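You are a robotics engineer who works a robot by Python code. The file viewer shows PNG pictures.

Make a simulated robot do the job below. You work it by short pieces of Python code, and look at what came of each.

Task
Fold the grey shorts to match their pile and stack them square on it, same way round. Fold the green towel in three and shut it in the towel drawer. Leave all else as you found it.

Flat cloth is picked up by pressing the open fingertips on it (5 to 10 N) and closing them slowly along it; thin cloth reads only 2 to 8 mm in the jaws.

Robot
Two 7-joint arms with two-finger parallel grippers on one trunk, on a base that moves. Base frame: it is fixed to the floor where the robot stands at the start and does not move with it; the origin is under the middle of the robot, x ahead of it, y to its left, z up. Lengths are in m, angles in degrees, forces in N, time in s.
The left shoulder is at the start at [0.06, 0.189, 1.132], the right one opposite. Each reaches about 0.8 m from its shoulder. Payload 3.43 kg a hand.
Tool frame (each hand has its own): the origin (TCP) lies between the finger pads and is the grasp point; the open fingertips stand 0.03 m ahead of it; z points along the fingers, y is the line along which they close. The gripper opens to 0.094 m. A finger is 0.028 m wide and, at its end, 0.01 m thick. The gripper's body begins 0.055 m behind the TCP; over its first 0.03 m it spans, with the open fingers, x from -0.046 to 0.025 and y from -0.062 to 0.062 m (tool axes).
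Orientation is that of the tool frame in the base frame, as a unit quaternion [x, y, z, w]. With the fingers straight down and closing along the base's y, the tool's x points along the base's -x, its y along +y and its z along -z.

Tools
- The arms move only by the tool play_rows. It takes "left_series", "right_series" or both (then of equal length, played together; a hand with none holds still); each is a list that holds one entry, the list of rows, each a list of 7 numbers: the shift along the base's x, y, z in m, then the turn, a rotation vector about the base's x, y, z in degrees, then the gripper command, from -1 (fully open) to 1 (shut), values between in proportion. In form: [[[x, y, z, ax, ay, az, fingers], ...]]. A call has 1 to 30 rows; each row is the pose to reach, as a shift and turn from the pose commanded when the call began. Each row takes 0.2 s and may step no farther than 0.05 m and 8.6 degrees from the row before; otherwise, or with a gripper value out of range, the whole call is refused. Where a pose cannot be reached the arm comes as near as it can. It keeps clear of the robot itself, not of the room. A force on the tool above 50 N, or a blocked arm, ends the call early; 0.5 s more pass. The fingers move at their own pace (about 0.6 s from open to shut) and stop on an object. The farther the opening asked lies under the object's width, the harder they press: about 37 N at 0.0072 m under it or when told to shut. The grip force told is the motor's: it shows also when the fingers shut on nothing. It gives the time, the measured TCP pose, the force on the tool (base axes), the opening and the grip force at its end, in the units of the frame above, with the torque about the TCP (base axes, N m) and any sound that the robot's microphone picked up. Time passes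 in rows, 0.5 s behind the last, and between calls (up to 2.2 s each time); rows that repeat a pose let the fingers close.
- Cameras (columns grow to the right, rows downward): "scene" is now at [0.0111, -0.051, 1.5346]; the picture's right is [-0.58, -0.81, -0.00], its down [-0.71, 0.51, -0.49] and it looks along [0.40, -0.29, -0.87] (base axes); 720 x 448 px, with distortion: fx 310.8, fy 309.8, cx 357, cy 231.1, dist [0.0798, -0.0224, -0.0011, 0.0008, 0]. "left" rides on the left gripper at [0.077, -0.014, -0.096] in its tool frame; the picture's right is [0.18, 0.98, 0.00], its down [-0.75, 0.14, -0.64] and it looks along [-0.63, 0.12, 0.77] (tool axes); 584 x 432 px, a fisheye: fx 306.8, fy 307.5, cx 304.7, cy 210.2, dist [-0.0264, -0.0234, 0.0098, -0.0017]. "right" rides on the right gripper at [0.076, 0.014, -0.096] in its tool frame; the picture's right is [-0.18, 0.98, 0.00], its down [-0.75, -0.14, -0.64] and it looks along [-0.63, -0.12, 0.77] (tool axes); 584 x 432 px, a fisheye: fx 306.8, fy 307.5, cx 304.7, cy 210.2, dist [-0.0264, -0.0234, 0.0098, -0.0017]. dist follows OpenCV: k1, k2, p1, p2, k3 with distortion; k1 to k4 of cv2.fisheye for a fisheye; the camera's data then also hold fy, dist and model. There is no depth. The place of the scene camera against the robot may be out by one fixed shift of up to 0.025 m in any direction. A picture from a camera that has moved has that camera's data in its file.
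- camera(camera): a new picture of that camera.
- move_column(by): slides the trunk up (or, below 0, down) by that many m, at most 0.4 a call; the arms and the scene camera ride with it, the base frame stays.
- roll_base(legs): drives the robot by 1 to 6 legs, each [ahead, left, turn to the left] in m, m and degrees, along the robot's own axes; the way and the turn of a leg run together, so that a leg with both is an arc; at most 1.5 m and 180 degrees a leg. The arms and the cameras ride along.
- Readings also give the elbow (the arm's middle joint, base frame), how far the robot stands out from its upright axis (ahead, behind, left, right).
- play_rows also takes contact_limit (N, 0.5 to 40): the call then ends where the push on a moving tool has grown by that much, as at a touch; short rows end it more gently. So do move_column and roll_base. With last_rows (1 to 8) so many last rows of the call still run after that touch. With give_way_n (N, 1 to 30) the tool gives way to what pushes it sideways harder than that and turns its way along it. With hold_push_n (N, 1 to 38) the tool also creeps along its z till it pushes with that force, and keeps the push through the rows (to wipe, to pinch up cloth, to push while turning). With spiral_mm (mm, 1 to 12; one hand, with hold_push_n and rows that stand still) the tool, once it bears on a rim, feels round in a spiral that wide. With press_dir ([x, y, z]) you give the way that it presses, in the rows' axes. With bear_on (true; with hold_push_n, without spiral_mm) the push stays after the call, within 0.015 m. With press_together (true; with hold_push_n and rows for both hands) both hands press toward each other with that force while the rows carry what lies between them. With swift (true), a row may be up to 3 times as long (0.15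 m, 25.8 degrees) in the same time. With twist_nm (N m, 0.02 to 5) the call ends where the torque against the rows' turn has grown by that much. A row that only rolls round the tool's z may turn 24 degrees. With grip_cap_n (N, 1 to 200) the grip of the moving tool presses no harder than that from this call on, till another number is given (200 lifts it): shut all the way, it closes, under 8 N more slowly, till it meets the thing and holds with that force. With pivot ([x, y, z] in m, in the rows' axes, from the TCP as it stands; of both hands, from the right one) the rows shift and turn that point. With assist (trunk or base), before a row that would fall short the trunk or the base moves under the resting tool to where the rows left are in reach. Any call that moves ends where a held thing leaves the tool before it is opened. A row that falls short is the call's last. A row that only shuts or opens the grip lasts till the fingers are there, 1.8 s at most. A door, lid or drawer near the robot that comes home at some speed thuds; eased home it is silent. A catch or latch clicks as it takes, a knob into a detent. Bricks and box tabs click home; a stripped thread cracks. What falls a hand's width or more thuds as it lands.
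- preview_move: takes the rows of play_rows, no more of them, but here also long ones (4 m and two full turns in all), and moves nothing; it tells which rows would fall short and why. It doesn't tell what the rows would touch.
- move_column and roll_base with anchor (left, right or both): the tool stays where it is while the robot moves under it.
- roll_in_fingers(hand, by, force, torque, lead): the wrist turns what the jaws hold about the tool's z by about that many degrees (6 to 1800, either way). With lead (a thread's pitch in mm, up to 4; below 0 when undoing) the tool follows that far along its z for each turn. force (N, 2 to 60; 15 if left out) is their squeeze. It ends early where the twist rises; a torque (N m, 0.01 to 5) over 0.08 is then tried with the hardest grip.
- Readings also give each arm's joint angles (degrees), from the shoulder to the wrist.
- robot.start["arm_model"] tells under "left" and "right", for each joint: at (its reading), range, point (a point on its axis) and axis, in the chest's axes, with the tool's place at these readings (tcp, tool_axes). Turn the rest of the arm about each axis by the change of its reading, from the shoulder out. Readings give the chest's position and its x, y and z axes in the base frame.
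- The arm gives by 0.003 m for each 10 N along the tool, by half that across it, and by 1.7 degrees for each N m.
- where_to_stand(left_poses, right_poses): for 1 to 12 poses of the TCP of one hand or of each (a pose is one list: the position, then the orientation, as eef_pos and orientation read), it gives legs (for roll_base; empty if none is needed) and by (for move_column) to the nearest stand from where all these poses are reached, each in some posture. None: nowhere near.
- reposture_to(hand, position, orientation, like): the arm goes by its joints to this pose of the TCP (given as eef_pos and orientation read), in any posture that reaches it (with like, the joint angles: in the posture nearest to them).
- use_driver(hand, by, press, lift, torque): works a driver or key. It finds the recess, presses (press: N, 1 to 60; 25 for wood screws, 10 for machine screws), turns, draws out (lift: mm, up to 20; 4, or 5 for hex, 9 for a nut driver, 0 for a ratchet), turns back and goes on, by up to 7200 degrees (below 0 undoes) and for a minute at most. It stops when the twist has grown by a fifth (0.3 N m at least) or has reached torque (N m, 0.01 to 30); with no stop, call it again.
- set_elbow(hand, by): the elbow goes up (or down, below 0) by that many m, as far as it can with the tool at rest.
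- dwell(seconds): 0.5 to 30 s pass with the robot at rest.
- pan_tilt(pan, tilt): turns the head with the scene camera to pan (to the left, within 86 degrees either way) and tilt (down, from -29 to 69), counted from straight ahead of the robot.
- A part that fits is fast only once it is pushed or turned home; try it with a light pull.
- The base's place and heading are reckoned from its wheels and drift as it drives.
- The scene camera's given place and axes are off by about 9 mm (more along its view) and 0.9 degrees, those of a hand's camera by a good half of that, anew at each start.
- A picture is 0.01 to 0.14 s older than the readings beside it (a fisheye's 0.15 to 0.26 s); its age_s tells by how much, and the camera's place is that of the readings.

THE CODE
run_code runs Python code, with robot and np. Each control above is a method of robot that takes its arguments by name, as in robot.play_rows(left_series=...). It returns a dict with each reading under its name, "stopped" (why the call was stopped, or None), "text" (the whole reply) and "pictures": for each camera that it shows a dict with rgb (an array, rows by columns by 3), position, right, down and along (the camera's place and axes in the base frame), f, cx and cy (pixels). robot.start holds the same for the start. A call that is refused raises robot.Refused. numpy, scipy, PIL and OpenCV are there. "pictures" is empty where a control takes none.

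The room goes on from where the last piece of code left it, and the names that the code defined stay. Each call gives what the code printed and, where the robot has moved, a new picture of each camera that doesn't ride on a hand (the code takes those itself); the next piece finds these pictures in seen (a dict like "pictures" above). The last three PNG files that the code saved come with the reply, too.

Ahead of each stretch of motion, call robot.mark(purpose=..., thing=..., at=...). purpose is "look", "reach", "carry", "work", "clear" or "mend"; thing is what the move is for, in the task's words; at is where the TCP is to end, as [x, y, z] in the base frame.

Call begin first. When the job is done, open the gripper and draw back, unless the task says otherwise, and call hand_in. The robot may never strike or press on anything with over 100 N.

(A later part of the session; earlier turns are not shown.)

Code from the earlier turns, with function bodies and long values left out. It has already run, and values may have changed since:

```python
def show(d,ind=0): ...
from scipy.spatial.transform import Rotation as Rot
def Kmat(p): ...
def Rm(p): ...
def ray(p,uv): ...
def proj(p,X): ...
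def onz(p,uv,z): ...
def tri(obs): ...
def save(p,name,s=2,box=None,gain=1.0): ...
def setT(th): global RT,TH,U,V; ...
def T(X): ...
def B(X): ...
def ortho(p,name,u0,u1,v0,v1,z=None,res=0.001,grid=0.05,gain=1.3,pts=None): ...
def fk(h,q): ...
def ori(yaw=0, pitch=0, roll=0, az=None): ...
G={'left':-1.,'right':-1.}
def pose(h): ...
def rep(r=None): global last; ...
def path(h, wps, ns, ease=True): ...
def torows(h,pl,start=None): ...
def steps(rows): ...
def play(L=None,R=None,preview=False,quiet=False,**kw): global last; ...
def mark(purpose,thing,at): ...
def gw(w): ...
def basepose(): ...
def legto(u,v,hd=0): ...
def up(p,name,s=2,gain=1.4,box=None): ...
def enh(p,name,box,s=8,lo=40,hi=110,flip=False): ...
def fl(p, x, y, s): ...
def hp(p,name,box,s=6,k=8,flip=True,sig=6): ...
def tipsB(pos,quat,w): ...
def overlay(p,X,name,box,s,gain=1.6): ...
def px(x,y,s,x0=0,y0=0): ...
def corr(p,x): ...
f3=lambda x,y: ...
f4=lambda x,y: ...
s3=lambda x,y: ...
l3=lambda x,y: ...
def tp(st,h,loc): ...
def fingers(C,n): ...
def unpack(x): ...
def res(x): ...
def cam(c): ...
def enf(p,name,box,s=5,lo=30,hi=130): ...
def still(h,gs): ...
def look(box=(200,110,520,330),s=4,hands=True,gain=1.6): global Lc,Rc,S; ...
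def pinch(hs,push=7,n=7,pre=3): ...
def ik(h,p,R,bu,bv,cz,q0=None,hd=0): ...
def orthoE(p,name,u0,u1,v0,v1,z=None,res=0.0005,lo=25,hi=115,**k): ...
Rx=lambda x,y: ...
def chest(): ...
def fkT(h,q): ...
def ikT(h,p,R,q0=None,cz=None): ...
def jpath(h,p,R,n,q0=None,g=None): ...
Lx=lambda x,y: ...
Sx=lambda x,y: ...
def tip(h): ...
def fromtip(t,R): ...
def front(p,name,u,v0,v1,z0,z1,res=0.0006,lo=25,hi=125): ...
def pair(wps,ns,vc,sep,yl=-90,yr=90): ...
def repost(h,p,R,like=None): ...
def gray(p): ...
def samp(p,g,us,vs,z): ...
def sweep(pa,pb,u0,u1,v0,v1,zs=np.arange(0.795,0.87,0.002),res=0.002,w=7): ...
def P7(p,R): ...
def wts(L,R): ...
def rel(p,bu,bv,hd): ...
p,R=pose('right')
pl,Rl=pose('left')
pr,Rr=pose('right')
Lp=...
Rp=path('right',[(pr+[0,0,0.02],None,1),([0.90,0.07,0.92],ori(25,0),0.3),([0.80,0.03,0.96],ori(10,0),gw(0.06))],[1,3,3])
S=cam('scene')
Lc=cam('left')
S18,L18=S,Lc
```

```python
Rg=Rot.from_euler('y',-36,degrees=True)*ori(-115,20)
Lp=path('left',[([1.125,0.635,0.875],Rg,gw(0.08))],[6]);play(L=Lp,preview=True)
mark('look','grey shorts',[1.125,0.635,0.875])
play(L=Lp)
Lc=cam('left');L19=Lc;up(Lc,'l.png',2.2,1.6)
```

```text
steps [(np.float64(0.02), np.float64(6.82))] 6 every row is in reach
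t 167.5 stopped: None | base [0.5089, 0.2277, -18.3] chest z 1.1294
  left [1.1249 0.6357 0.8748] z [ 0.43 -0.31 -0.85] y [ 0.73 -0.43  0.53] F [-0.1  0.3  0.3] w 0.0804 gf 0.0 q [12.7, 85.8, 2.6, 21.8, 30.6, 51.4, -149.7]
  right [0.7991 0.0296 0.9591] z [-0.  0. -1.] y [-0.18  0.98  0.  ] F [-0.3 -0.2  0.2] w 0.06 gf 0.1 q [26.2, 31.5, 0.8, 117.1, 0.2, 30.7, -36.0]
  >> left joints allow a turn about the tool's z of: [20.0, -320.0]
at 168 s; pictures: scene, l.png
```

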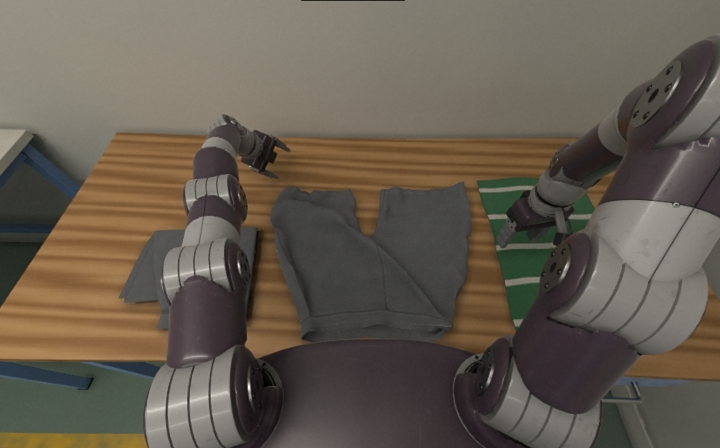

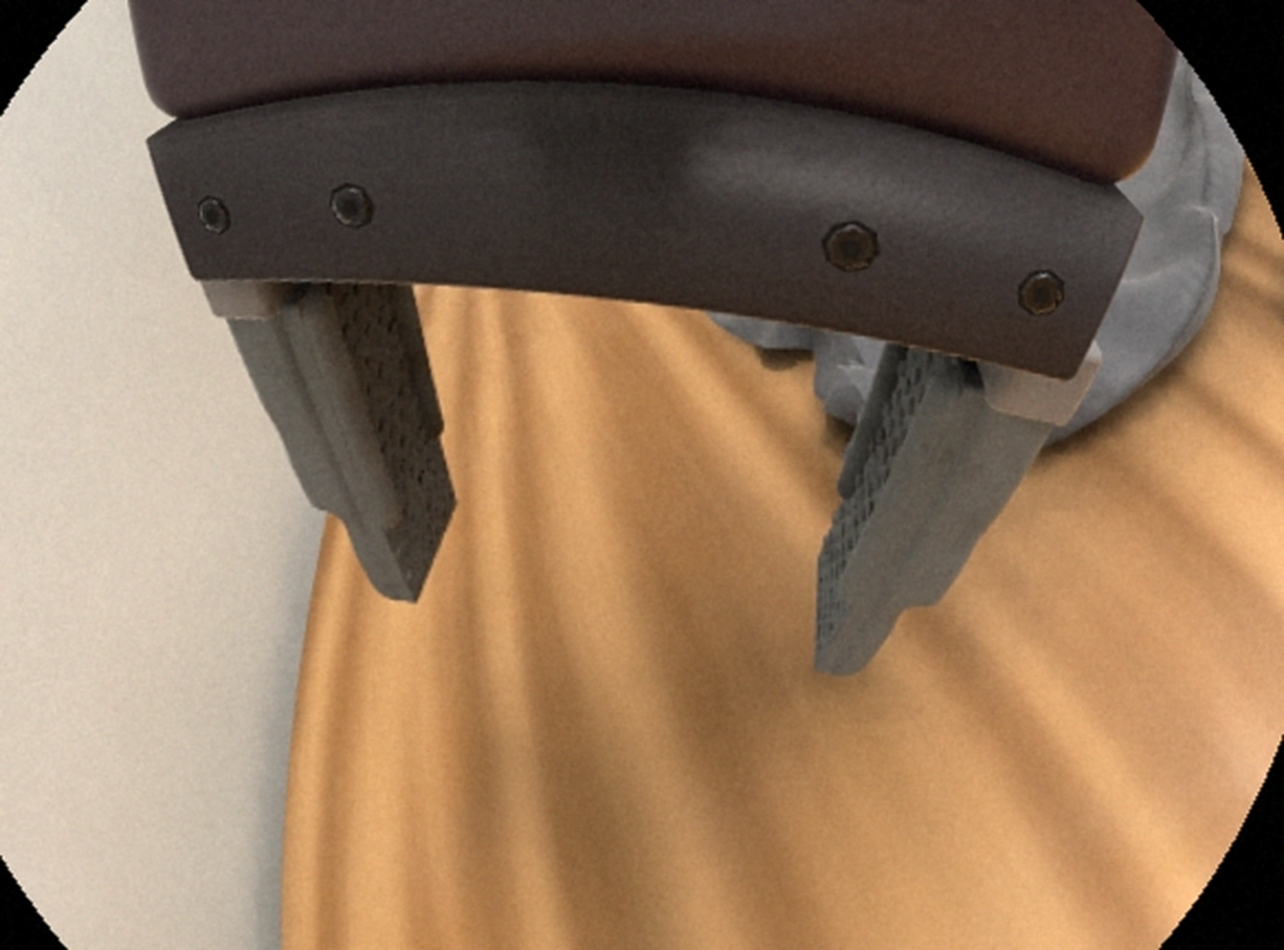

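```python
for pa,pb in ((S18,L18),):
    us,vs,Z,Q=sweep(pa,pb,0.90,1.10,0.46,0.66,w=5)
    print('     ',' '.join(f'{v:4.2f}' for v in vs[::7]))
    for i in range(0,len(us),6): print(f'{us[i]:.3f}',' '.join(f'{(z-0.803)*1000:4.0f}' if q>0.45 else '   .' for z,q in zip(Z[i,::7],Q[i,::7])))
Lx=lambda x,y:fl(L18,150*3+x,120*3+y,3)
a=orthoE(S18,'a.png',0.88,1.12,0.36,0.68,z=0.82,res=0.0004,lo=50,hi=110)
orthoE(L18,'b.png',0.88,1.12,0.36,0.68,z=0.82,res=0.0004,lo=60,hi=125)
orthoE(L19,'c.png',0.88,1.12,0.36,0.68,z=0.82,res=0.0004,lo=50,hi=135);
```

```text
0.66 0.65 0.63 0.62 0.60 0.59 0.58 0.56 0.55 0.53 0.52 0.51 0.49 0.48 0.46
1.100   62    .    .    .   -6   -4    0    0    0    0    0    0    0    0   -2
1.088    .    .    .    .   -4   -2    0    2    0    0    0    0    0    0   -2
1.076    0    2    8    4    0    0    4    4    0    0    2    0    0    0   -2
1.064    0    2    6    4    2    6   10    4    0    2    4    2   -2   -2   -2
1.052    0    2    4    4    .    .    .   44    2    2    6    4   -2   -4   -4
1.040    0    2    2   -8    .    .   46   46    6    4    8    .    .   -8   -8
1.028    0    2    2   -8    .   24   20   16    .    .   10    .    .   -8    0
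1.016    0    0    0   -6   30   28   24   20   18   56   -4   -8   -8   -8   -8
1.004    0    2    2    .   28   28   26   22   60   58    .   -8   64   -8    .
0.992    4    6    6    .   26   28   26   24   60   56   58   62   66    .    .
0.980    2    4    8    .   24   20   28   32   42   44    .    .    .    .    .
0.968   48   50    .    .   18   16   14   48   40    .    .    .    .   34   34
0.956   54    .   10   20   16   10   12   12   66   66   66    .    .    .    .
0.944   58   56   12   22   12    8   10   10   10   66   54   54    .    .    .
0.932   56   56   10   24   14    8    8    8    8   10    .   54    .    .    .
0.920   -8    2    2   22   18   10   -8    4    6    6    .    .    .   22   24
0.908   -4    0    0    0   20   14   -8    2    4    6    4    4    4   20   20
at 168 s; pictures: a.png, b.png, c.png
```

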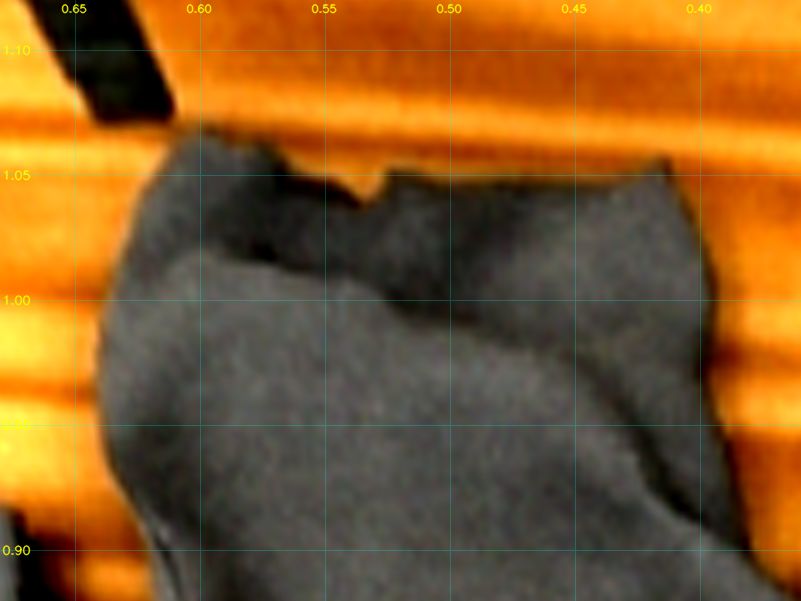

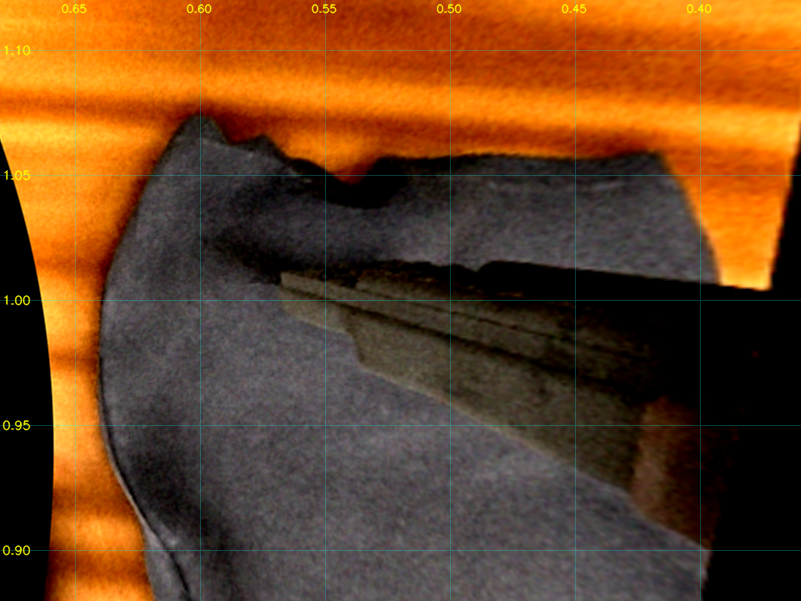

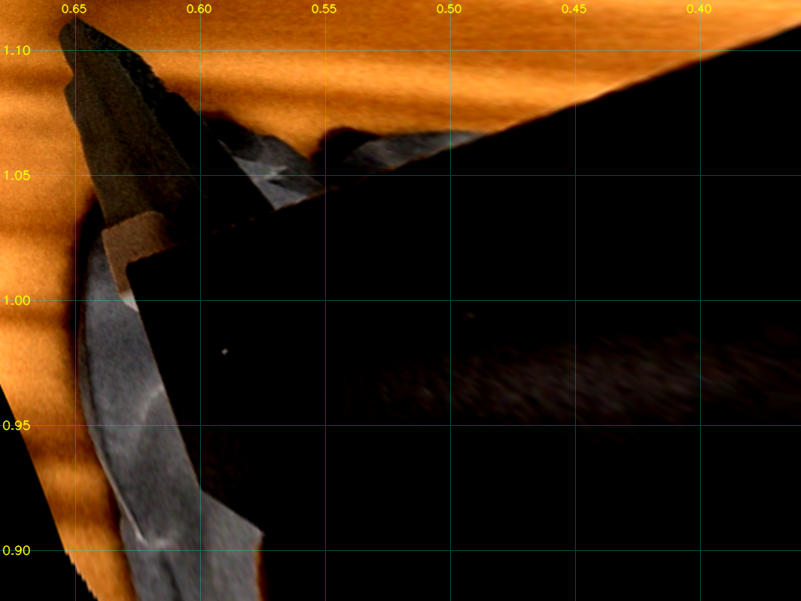

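```python
def viaStand(p,R,st):
    # pose now that the drive to stand st carries to (p,R)
    (bu,bv),hd=basepose();Q=Rot.from_euler('z',hd-st[2],degrees=True)
    return Q.apply(np.array(p,float)-[st[0],st[1],0])+[bu,bv,0],Q*R
stA=(0.425,0.32,-35)
for h,p,R in [('left',[1.045,0.07,0.835],ori(0,8)),('right',[0.646,0.172,0.835],ori(0,0))]:
    pp,RR=viaStand(p,R,stA);print(h,pp,ikT(h,pp,RR,[0,40,20,80,0,30,0]))
Lh=viaStand([1.02,0.075,0.925],ori(0,10),stA);Rh=viaStand([0.635,0.165,0.91],ori(0,0),stA)
Lp=path('left',[([1.08,0.62,0.925],ori(-70,22,az=0),gw(0.06)),(Lh[0],Lh[1])],[7,13])
Rp=path('right',[(Rh[0],Rh[1],gw(0.06))],[20])
play(Lp,Rp,preview=True)
```

```text
left [1.0602 0.5324 0.835 ] (array([ -5.3107,  86.5165, -12.2927,  47.3825,  -6.6059,  52.    ,
        44.0589]), np.float64(1.8294271827210138))
right [0.6756 0.385  0.835 ] (array([-43.3388,  26.7134,  38.4826, 110.4336,   1.2915,   4.3737,
         7.0561]), np.float64(0.00041693497460825726))
steps [(np.float64(0.0124), np.float64(8.07)), (np.float64(0.0185), np.float64(1.26))] 20 every row is in reach
at 168 s; pictures: scene
```

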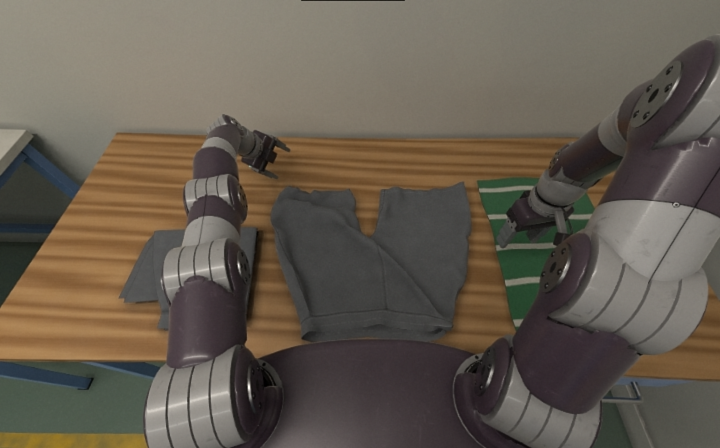

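```python
stA=(0.425,0.312,-36)
Lh=viaStand([1.02,0.075,0.925],ori(0,10),stA);Rh=viaStand([0.635,0.165,0.91],ori(0,0),stA)
Lp=path('left',[([1.08,0.62,0.925],ori(-70,22,az=0),gw(0.06)),(Lh[0],Lh[1])],[7,13])
Rp=path('right',[(Rh[0],Rh[1],gw(0.06))],[20])
mark('reach','grey shorts',[1.02,0.075,0.925])
play(Lp,Rp,quiet=True)
leg=legto(*stA);print(leg)
rep(robot.roll_base(legs=[leg]));print(basepose())
S=cam('scene');Lc=cam('left');Rc=cam('right')
orthoE(Lc,'a.png',0.92,1.15,-0.05,0.25,z=0.812,res=0.0004,lo=40,hi=160);
orthoE(Rc,'b.png',0.55,0.78,0.05,0.35,z=0.81,res=0.0004,lo=40,hi=160);
orthoE(S,'c.png',0.55,1.15,0.0,0.70,z=0.81,res=0.0007,lo=30,hi=120);
```

```text
[0.03542950949087798, -0.059235668826360235, -36.3]
t 174.7 stopped: None | base [0.4977, 0.1554, -53.7] chest z 1.1296
  left [1.0248 0.0769 0.9238] z [ 0.17  0.01 -0.98] y [-0.02  1.    0.  ] F [0.2 0.5 0.4] w 0.0604 gf 0.1 q [-5.7, 53.5, 18.2, 50.2, -8.7, 51.0, 46.8]
  right [0.6374 0.1573 0.9111] z [-0.   -0.01 -1.  ] y [-0.    1.   -0.01] F [-0.5  0.   0.1] w 0.06 gf 0.0 q [-43.7, 25.2, 12.9, 131.7, -2.5, 10.2, 10.9]
(array([0.4221, 0.306 ]), np.float64(-35.1))
at 175 s; pictures: scene, a.png, b.png, c.png
```

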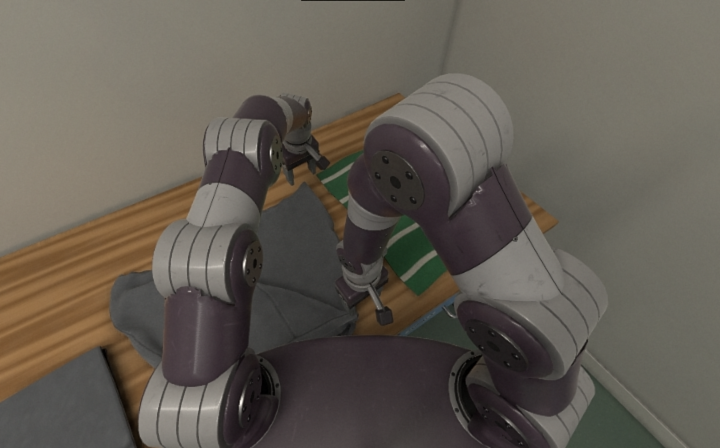

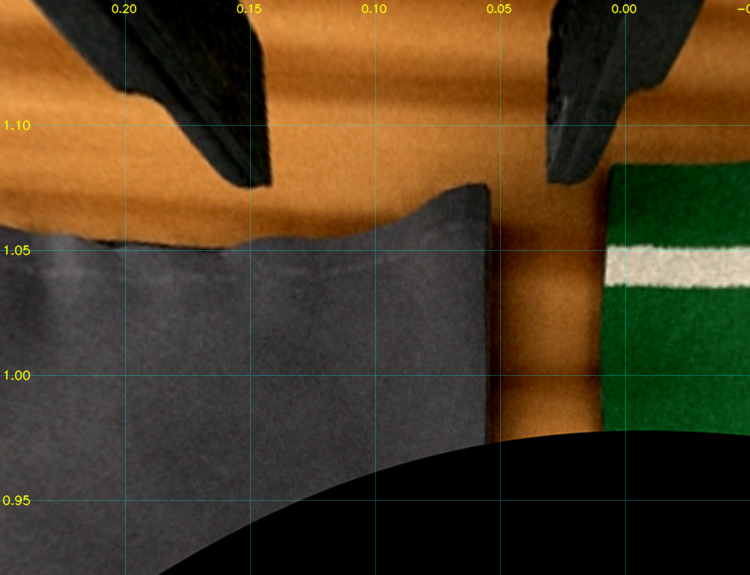

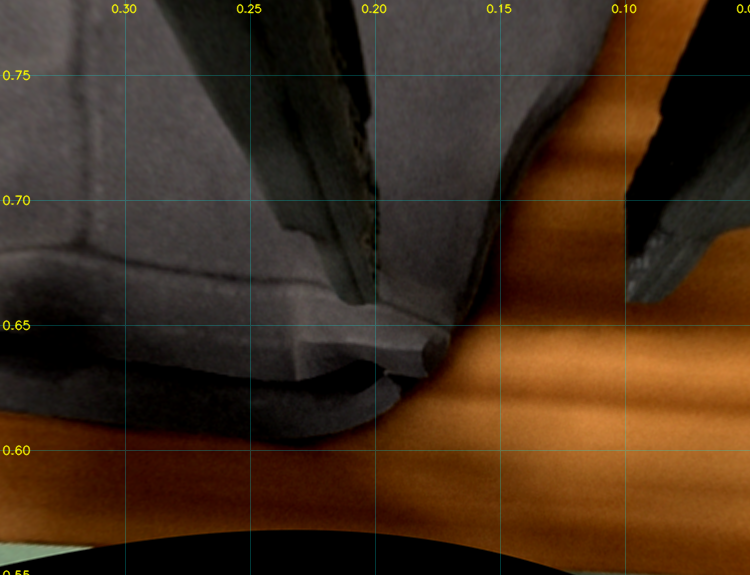

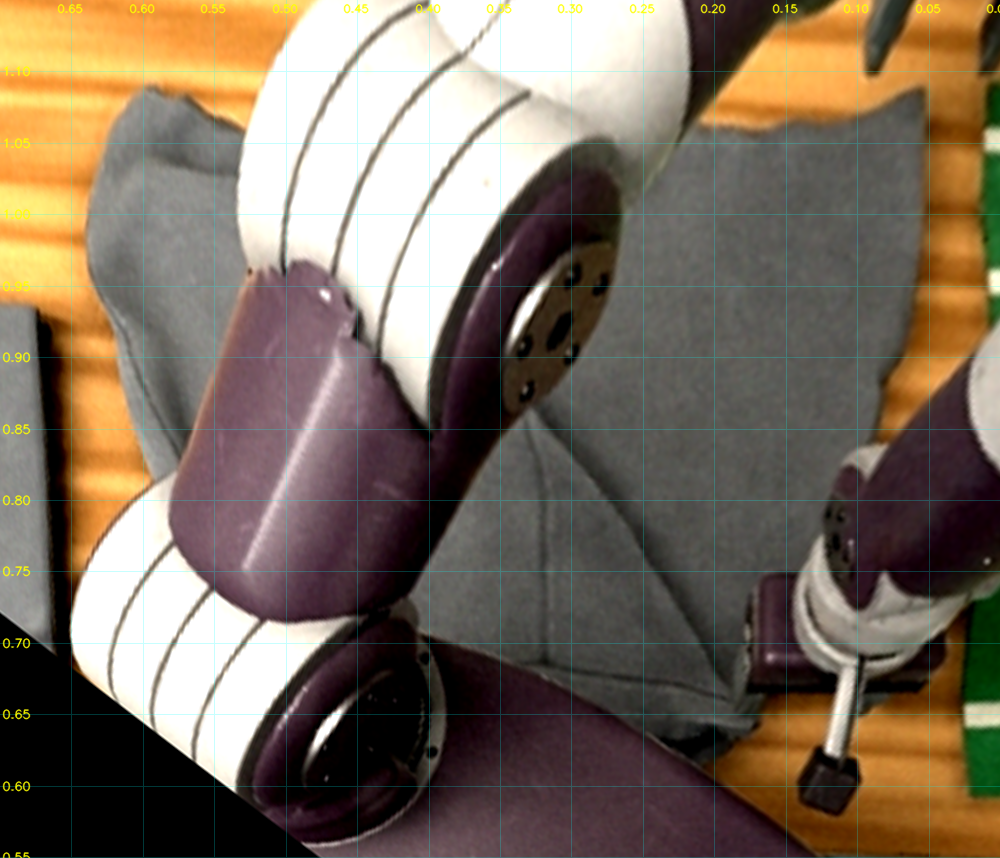

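```python
w=gw(0.053)
Lp=path('left',[([1.034,0.066,0.87],ori(0,9),w),([1.036,0.066,0.841],None)],[3,2])
Rp=path('right',[([0.644,0.177,0.87],ori(-4,0),w),([0.644,0.179,0.841],None)],[3,2])
play(Lp,Rp,preview=True)
mark('reach','grey shorts',[1.036,0.066,0.837])
play(Lp,Rp)
def sweep_pinch(sh,push=7,n=6,pre=3):
    a={}
    for h,d in sh.items():
        p,R=pose(h);g0=G[h];d=np.array(d,float)
        a['L' if h=='left' else 'R']=[(p,R,g0)]*pre+[(p+d*i/n,R,g0+(1-g0)*i/n) for i in range(1,n+1)]+[(p+d,R,1)]*2
    return play(**a,hold_push_n=push)
mark('work','grey shorts',[1.036,0.086,0.835])
sweep_pinch({'left':[0,0.02,0],'right':[0.001,0.02,0]})
Lc=cam('left');Rc=cam('right');up(Lc,'l.png',1.7,1.6);up(Rc,'r.png',1.7,1.8)
```

```text
steps [(np.float64(0.0204), np.float64(0.45)), (np.float64(0.0165), np.float64(1.36))] 5 right hand would fall short: row 1, 2, 3, 4, 5 (row 1: the arm would meet the robot's body; short by 0.017 m and 1.0 degrees; the last pose is in reach with the trunk moved by 0.05 m; with assist the robot looks for a place from which the rows are in reach)
t 176.1 stopped: None | base [0.4978, 0.1555, -53.7] chest z 1.1296
  left [1.0286 0.0715 0.9047] z [ 0.17  0.01 -0.99] y [-0.01  1.    0.  ] F [-0.2  0.6  0.4] w 0.0575 gf 0.1 q [-5.8, 57.8, 17.1, 47.1, -8.6, 51.1, 46.4]
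  right [0.6374 0.1572 0.9107] z [-0.   -0.01 -1.  ] y [-0.    1.   -0.01] F [-0.3 -0.   0. ] w 0.057 gf 0.1 q [-43.6, 25.3, 12.9, 131.7, -2.3, 10.2, 10.6]
  >> right hand out of reach, approached as far as the arm can: row 1 (row 1: the arm would meet the robot's body; short by 0.017 m and 1.0 degrees)
  >> left joints allow a turn about the tool's z of: [210.0, -120.0]
  >> right joints allow a turn about the tool's z of: [0.0, -180.0]
t 179.0 stopped: None | base [0.4978, 0.1554, -53.7] chest z 1.1296
  left [1.0317 0.0921 0.889 ] z [ 0.17  0.   -0.99] y [-0.01  1.    0.  ] F [-0.3  0.9  0.5] w 0.0 gf 28.6 q [-3.9, 55.9, 19.9, 50.2, -8.6, 46.7, 45.0]
  right [0.6398 0.1747 0.8994] z [-0.02  0.02 -1.  ] y [0.02 1.   0.02] F [ 5.3 -8.6  4.2] w 0.0 gf 27.8 q [-45.9, 28.3, 12.7, 129.8, 6.4, 10.2, 5.4]
  >> left joints allow a turn about the tool's z of: [210.0, -130.0]
  >> right joints allow a turn about the tool's z of: [150.0, -190.0]
at 179 s; pictures: scene, l.png, r.png
```

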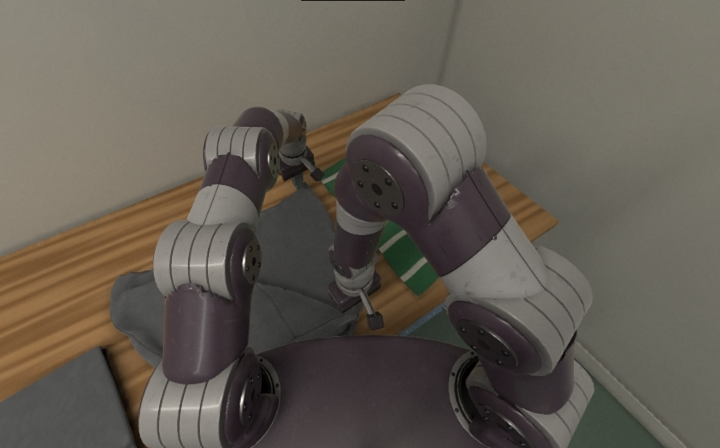

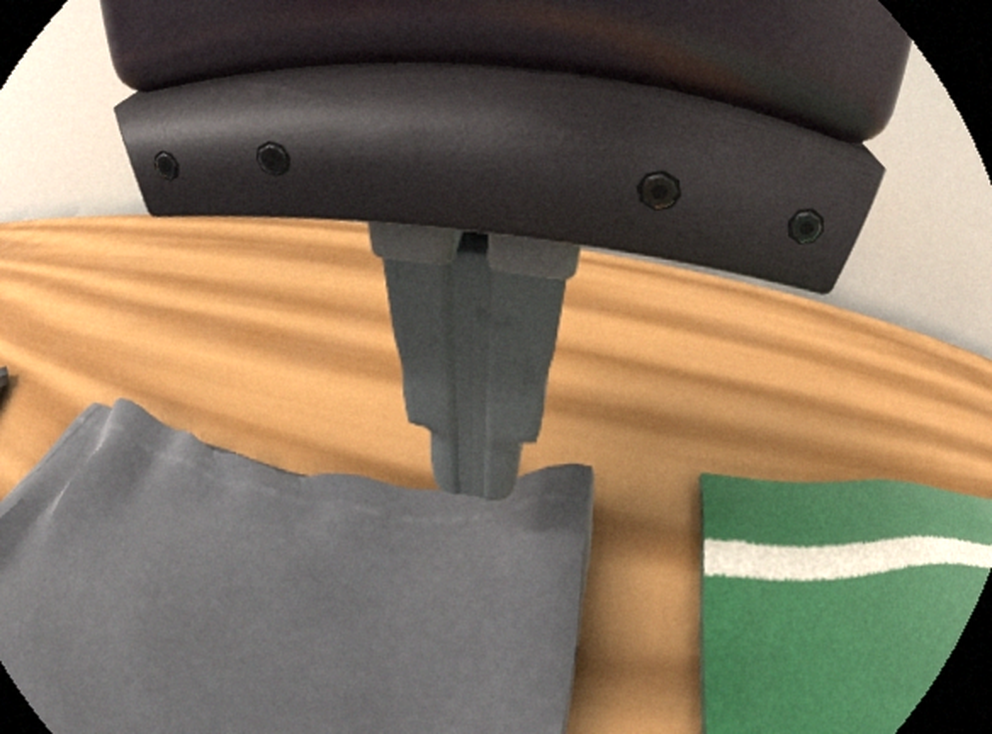

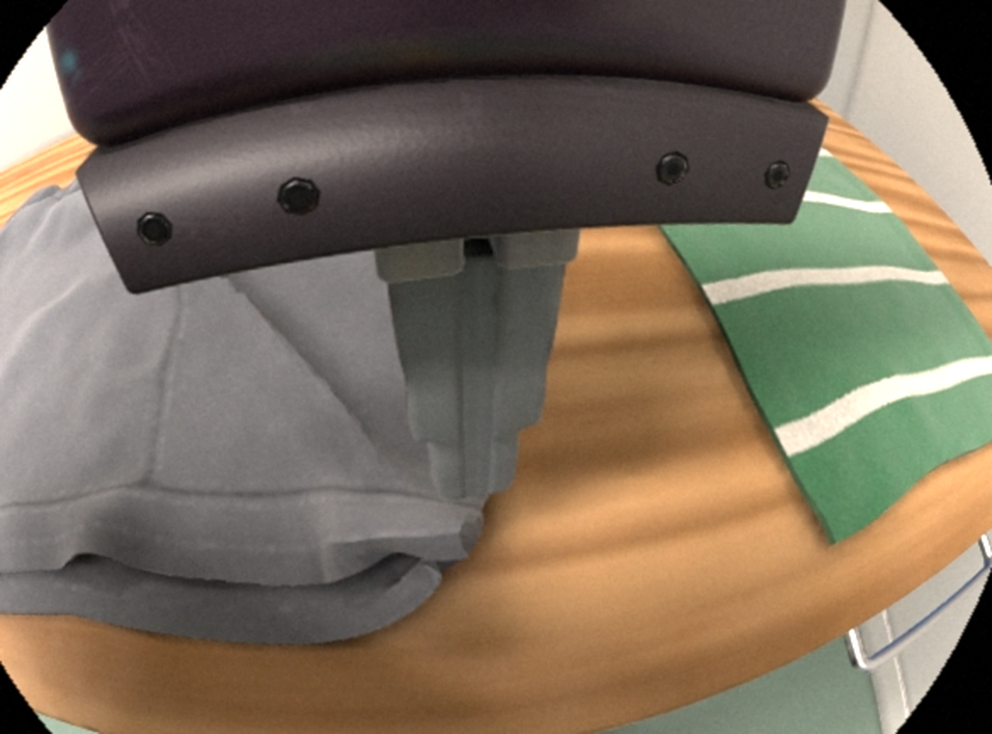

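```python
def ok(L=None,R=None,swift=False):
    a={}
    if L is not None: a['left_series']=[torows('left',L)]
    if R is not None: a['right_series']=[torows('right',R)]
    t=robot.preview_move(**a)['text'];st=[steps(v[0]) for v in a.values()]
    good=t.strip().startswith('every row is in reach') and all(s[0]<=0.05*(3 if swift else 1) and s[1]<=8.6*(3 if swift else 1) for s in st)
    if not good: print('NOT OK',st,t)
    return good
def go(L=None,R=None,check=True,**kw):
    if check and not ok(L,R,kw.get('swift',False)): raise RuntimeError('preview failed')
    r=play(L,R,**kw)
    if 'out of reach' in r['text']: 
        if kw.get('quiet'): rep(r)
        raise RuntimeError('fell short')
    return r
mark('mend','grey shorts',[0.66,0.15,0.91])
Rp=path('right',[([0.652,0.155,0.905],None,0.5),([0.66,0.148,0.91],None,gw(0.053))],[1,1])
play(R=Rp,preview=True)
play(R=Rp)
```

```text
steps [(np.float64(0.0238), np.float64(0.0))] 2 every row is in reach
t 179.9 stopped: None | base [0.4978, 0.1555, -53.7] chest z 1.1296
  left [1.0312 0.092  0.8891] z [ 0.17  0.   -0.99] y [-0.01  1.    0.  ] F [-0.1  0.5  0.5] w 0.0 gf 28.9 q [-3.9, 55.8, 20.0, 50.3, -8.6, 46.6, 45.1]
  right [0.6585 0.1493 0.9105] z [-0.   -0.01 -1.  ] y [-0.01  1.   -0.01] F [-0.7 -0.1 -0.1] w 0.053 gf 0.0 q [-41.4, 27.3, 11.9, 127.7, -1.8, 13.3, 7.7]
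  >> right joints allow a turn about the tool's z of: [160.0, -180.0]
at 180 s; pictures: scene
```

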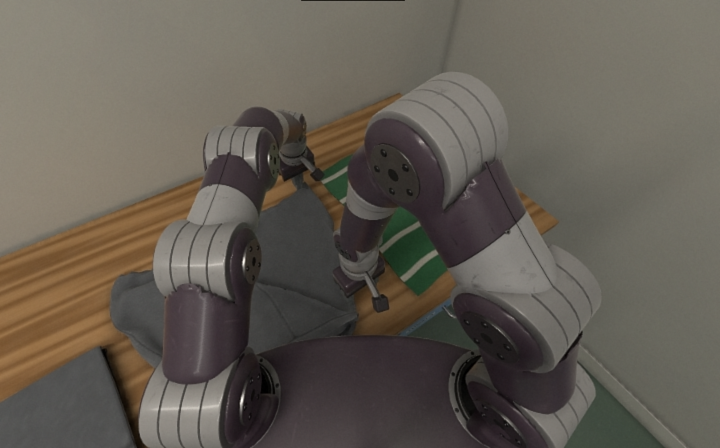

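```python
w=gw(0.053)
Rp=path('right',[([0.655,0.16,0.90],ori(85),w),([0.645,0.177,0.872],ori(167),w),([0.644,0.179,0.841],None),(None,None)],[5,5,2,1])
Lp=path('left',[([1.033,0.07,0.885],ori(0,9),w),([1.035,0.066,0.87],None),([1.036,0.066,0.841],None),(None,None)],[5,5,2,1])
mark('mend','grey shorts',[0.644,0.179,0.837])
go(Lp,Rp,swift=True)
Lc=cam('left');Rc=cam('right');up(Lc,'l.png',1.7,1.6);up(Rc,'r.png',1.7,1.8)
```

```text
t 183.0 stopped: None | base [0.4978, 0.1555, -53.7] chest z 1.1296
  left [1.036  0.0663 0.8409] z [ 0.15  0.   -0.99] y [-0.  1.  0.] F [-0.   0.6  0.5] w 0.0536 gf 0.2 q [-5.4, 69.8, 14.5, 39.4, -7.6, 49.8, 45.2]
  right [0.6442 0.1795 0.8406] z [-0.01 -0.   -1.  ] y [-0.23 -0.97  0.  ] F [-0.6 -0.   0.5] w 0.0529 gf 0.1 q [-47.4, 35.3, 22.1, 121.0, 2.7, 2.0, -157.2]
  >> left joints allow a turn about the tool's z of: [210.0, -120.0]
  >> right joints allow a turn about the tool's z of: [150.0, -130.0]
at 183 s; pictures: scene, l.png, r.png
```

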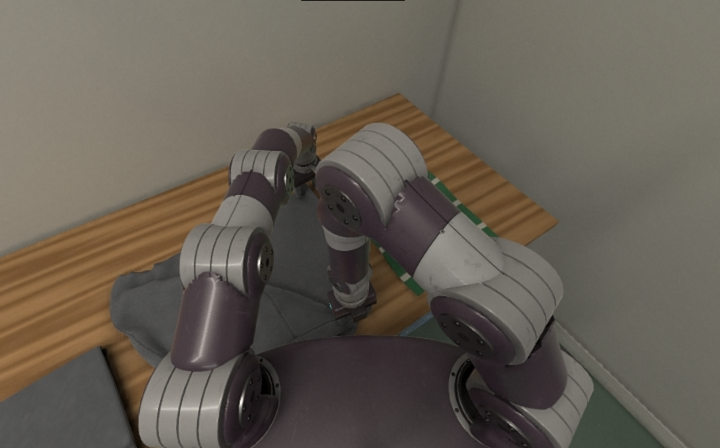

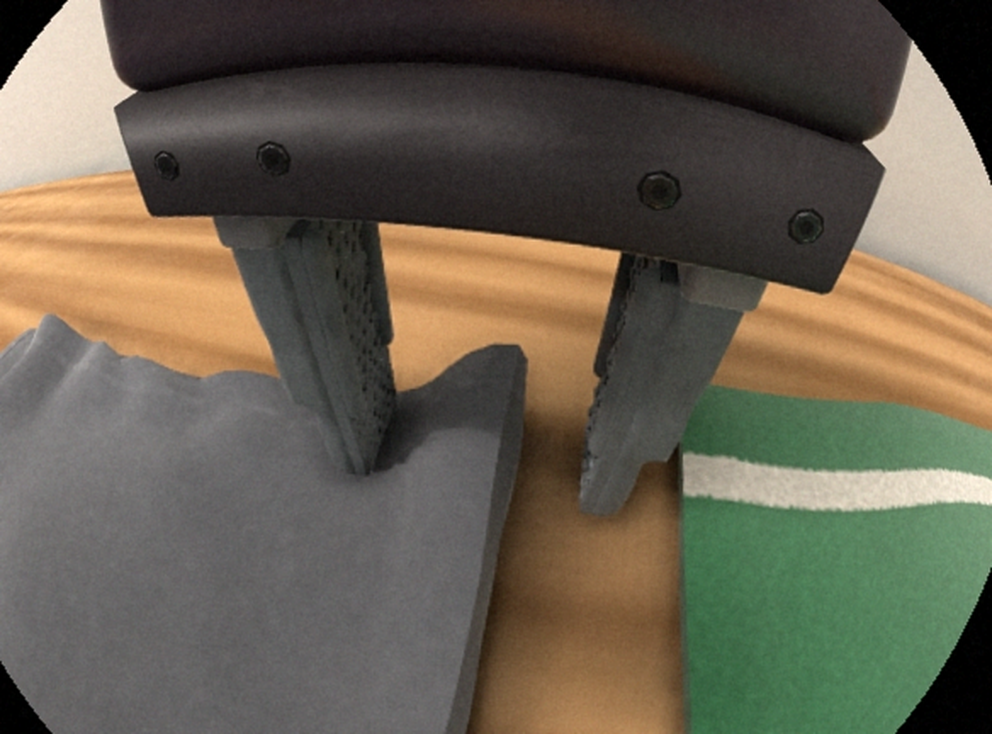

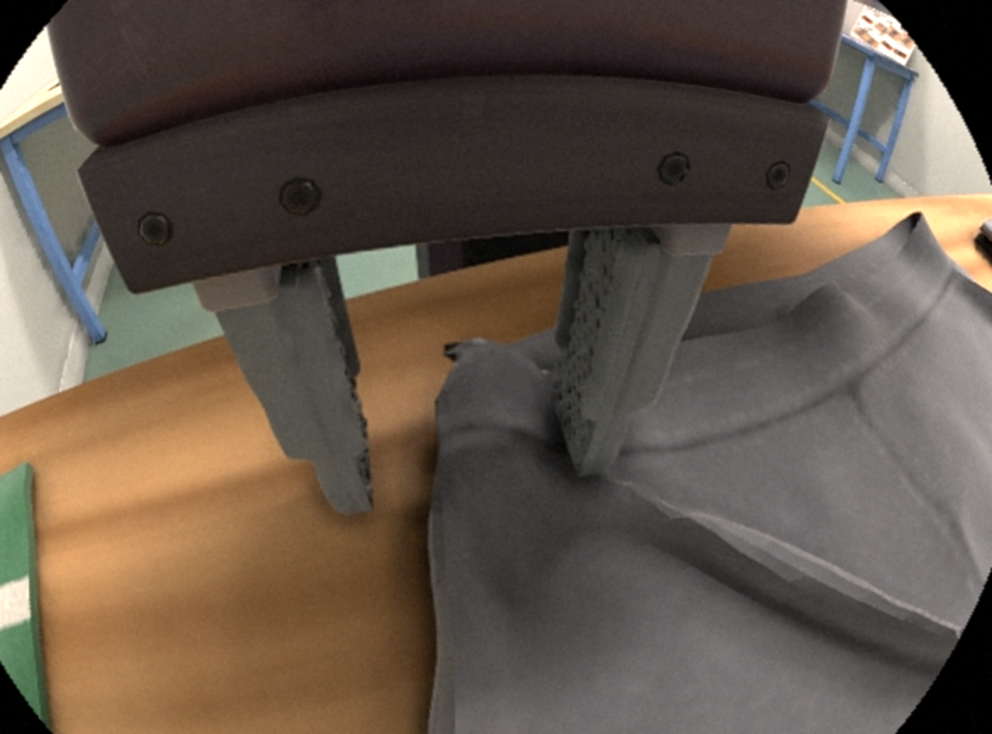

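```python
def sweep_pinch(sh,push=7,n=6,pre=3):
    a={};b={}
    for h,d in sh.items():
        p,R=pose(h);g0=G[h];d=np.array(d,float);k='L' if h=='left' else 'R'
        a[k]=[(p,R,g0)]*pre+[(p+d*i/n,R,g0+(1-g0)*i/n) for i in range(1,n+1)]+[(p+d,R,1)]*2
        b[k]=[(p+d+R.apply([0,0,0.008]),R,1)]
    if not ok(**b): raise RuntimeError('preview failed')
    return play(**a,hold_push_n=push)
mark('work','grey shorts',[0.648,0.199,0.835])
sweep_pinch({'left':[0,0.02,0],'right':[0.004,0.02,0]})
Lc=cam('left');Rc=cam('right');up(Lc,'l.png',1.7,1.6);up(Rc,'r.png',1.7,1.8)
```

```text
t 185.4 stopped: None | base [0.4978, 0.1554, -53.7] chest z 1.1295
  left [1.0374 0.0849 0.8364] z [ 0.16 -0.   -0.99] y [-0.  1. -0.] F [-0.  -1.2  6.8] w 0.006 gf 3.9 q [-3.8, 66.4, 17.6, 43.1, -7.7, 46.0, 44.1]
  right [0.6473 0.1987 0.8339] z [-0.01  0.   -1.  ] y [-0.23 -0.97  0.  ] F [-0.6 -2.3  7.3] w 0.008 gf 6.6 q [-51.0, 37.4, 21.4, 119.0, 3.1, 2.5, -154.0]
  >> left joints allow a turn about the tool's z of: [210.0, -120.0]
  >> right joints allow a turn about the tool's z of: [140.0, -20.0]
at 185 s; pictures: scene, l.png, r.png
```

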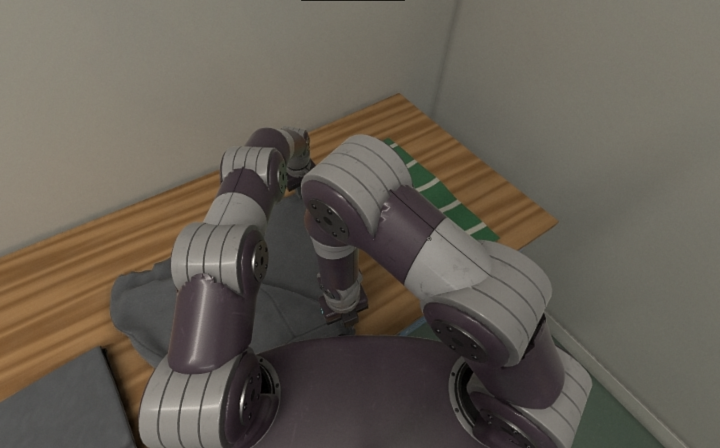

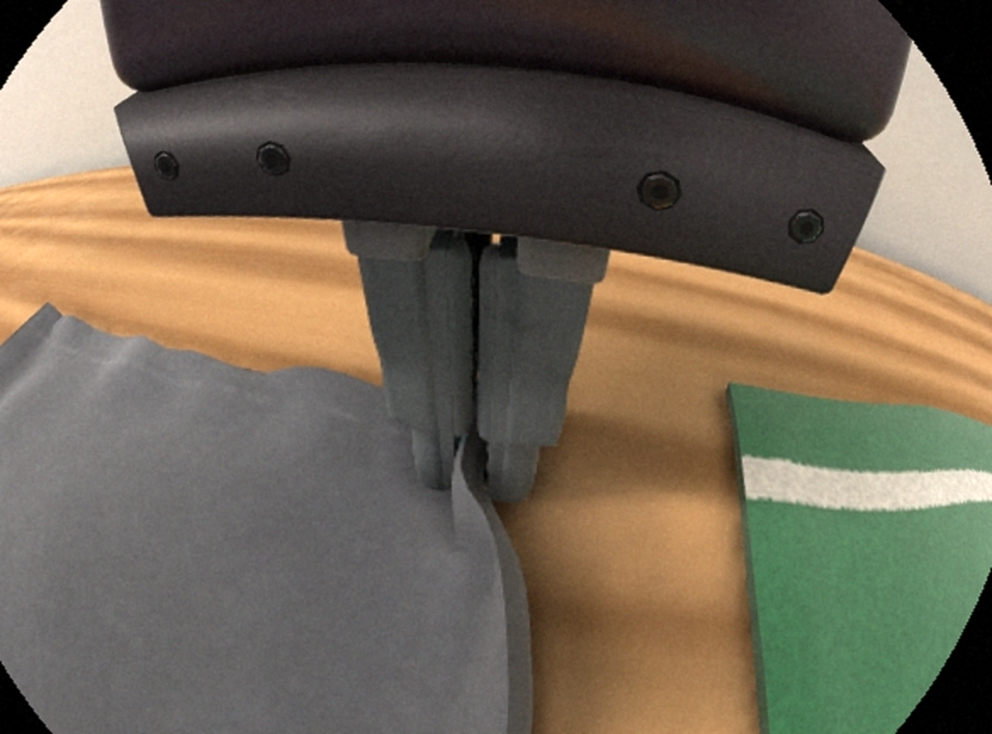

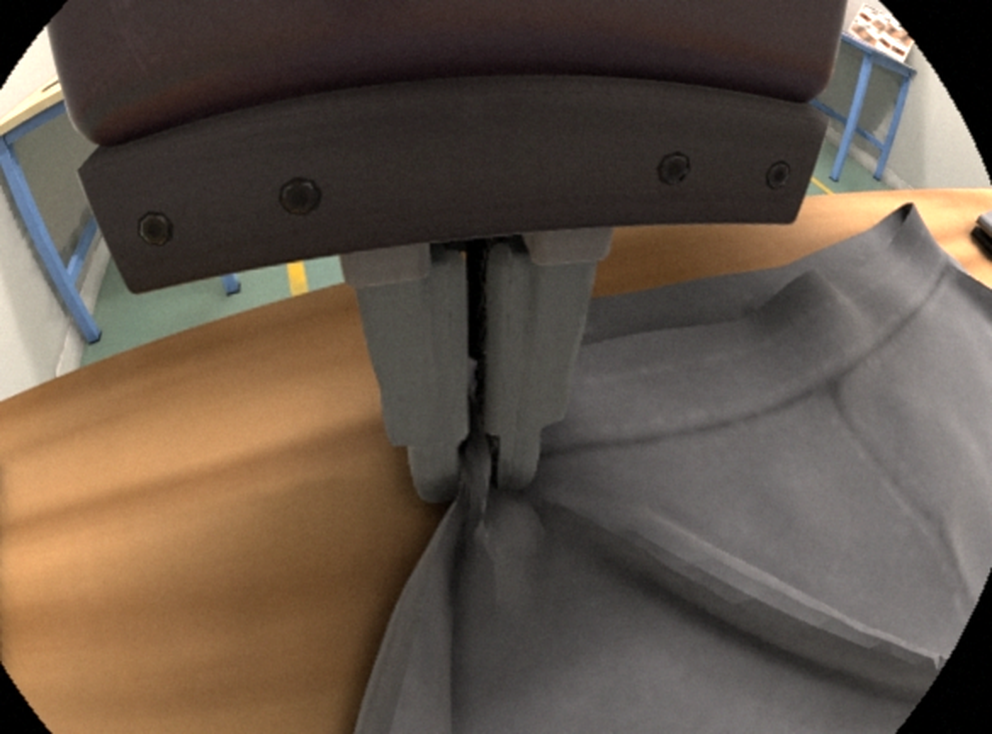

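```python
for W in ([0.652,0.235,0.925],[0.652,0.228,0.915],[0.652,0.218,0.90]):
    Lp=path('left',[([1.037,0.092,0.885],ori(0,12)),([1.03,0.135,0.975],ori(0,18))],[3,5])
    Rp=path('right',[([0.649,0.205,0.865],None),(W,None)],[3,5])
    print(W,ok(Lp,Rp))
```

```text
[0.652, 0.235, 0.925] True
[0.652, 0.228, 0.915] True
[0.652, 0.218, 0.9] True
at 185 s; pictures: scene
```

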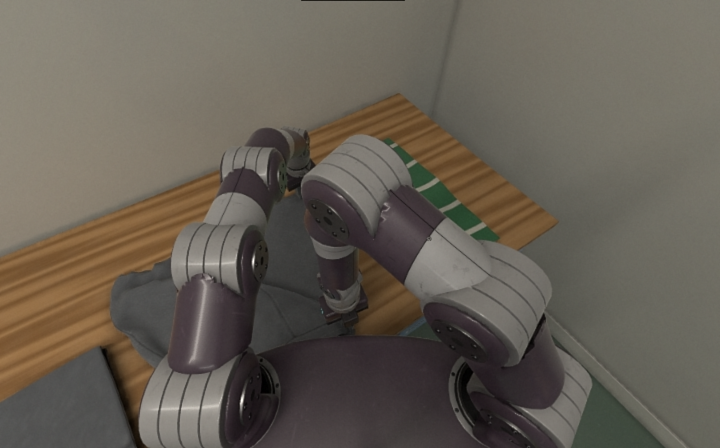

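```python
Lp=path('left',[([1.037,0.105,0.883],ori(0,10)),([1.036,0.135,0.928],ori(0,12)),([1.034,0.175,0.972],ori(0,14))],[3,3,3])
Rp=path('right',[([0.648,0.207,0.865],None),([0.65,0.221,0.895],None),([0.652,0.243,0.922],None)],[3,3,3])
mark('work','grey shorts',[0.652,0.425,0.922])
go(Lp,Rp)
(bu,bv),hd=basepose();W=pose('right')[0];H=pose('left')[0]
W2=np.array([0.645,0.425]);dv=0.075
a0=np.degrees(np.arctan2(H[1]-W[1],H[0]-W[0]));Ld=np.hypot(*(H-W)[:2]);a1=np.degrees(np.arcsin(dv/Ld));dh=a1-a0
Q=Rot.from_euler('z',dh,degrees=True);b2=W2-Q.apply(np.r_[W[:2]-[bu,bv],0])[:2]
print(dh,b2,hd+dh);leg=legto(b2[0],b2[1],hd+dh);print(leg)
rep(robot.roll_base(legs=[leg]));print(basepose())
look((120,110,520,400),3)
```

```text
t 188.1 stopped: None | base [0.4978, 0.1555, -53.7] chest z 1.1294
  left [1.0337 0.1768 0.9681] z [ 0.24  0.01 -0.97] y [-0.  1.  0.] F [-0.5  0.9  0.3] w 0.0037 gf 37.1 q [3.0, 33.1, 27.2, 68.6, -12.0, 40.0, 40.8]
  right [0.6526 0.2439 0.9204] z [-0.01  0.   -1.  ] y [-0.23 -0.97  0.  ] F [-0.2  0.2 -0.2] w 0.0078 gf 6.1 q [-58.5, 25.6, 14.3, 121.9, 0.7, 18.5, -144.1]
  >> left joints allow a turn about the tool's z of: [210.0, -130.0]
  >> right joints allow a turn about the tool's z of: [130.0, -30.0]
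21.154716707427173 [0.4077 0.3999] -13.945283292572828
[-0.05244395019590912, 0.07972672190924619, 21.15471670742717]
t 190.1 stopped: None | base [0.5137, 0.257, -32.1] chest z 1.1294
  left [1.026  0.505  0.9686] z [ 0.22  0.09 -0.97] y [-0.37  0.93  0.01] F [-0.6  0.5  0. ] w 0.0036 gf 36.8 q [2.9, 33.0, 27.2, 68.6, -12.0, 40.0, 40.8]
  right [0.6467 0.4278 0.9203] z [-0.01 -0.   -1.  ] y [ 0.14 -0.99  0.  ] F [-0.2 -0.3 -0.2] w 0.008 gf 7.5 q [-58.5, 25.6, 14.3, 121.9, 0.7, 18.5, -144.1]
(array([0.4049, 0.4074]), np.float64(-13.5))
at 190 s; pictures: scene, s.png, l.png, r.png
```

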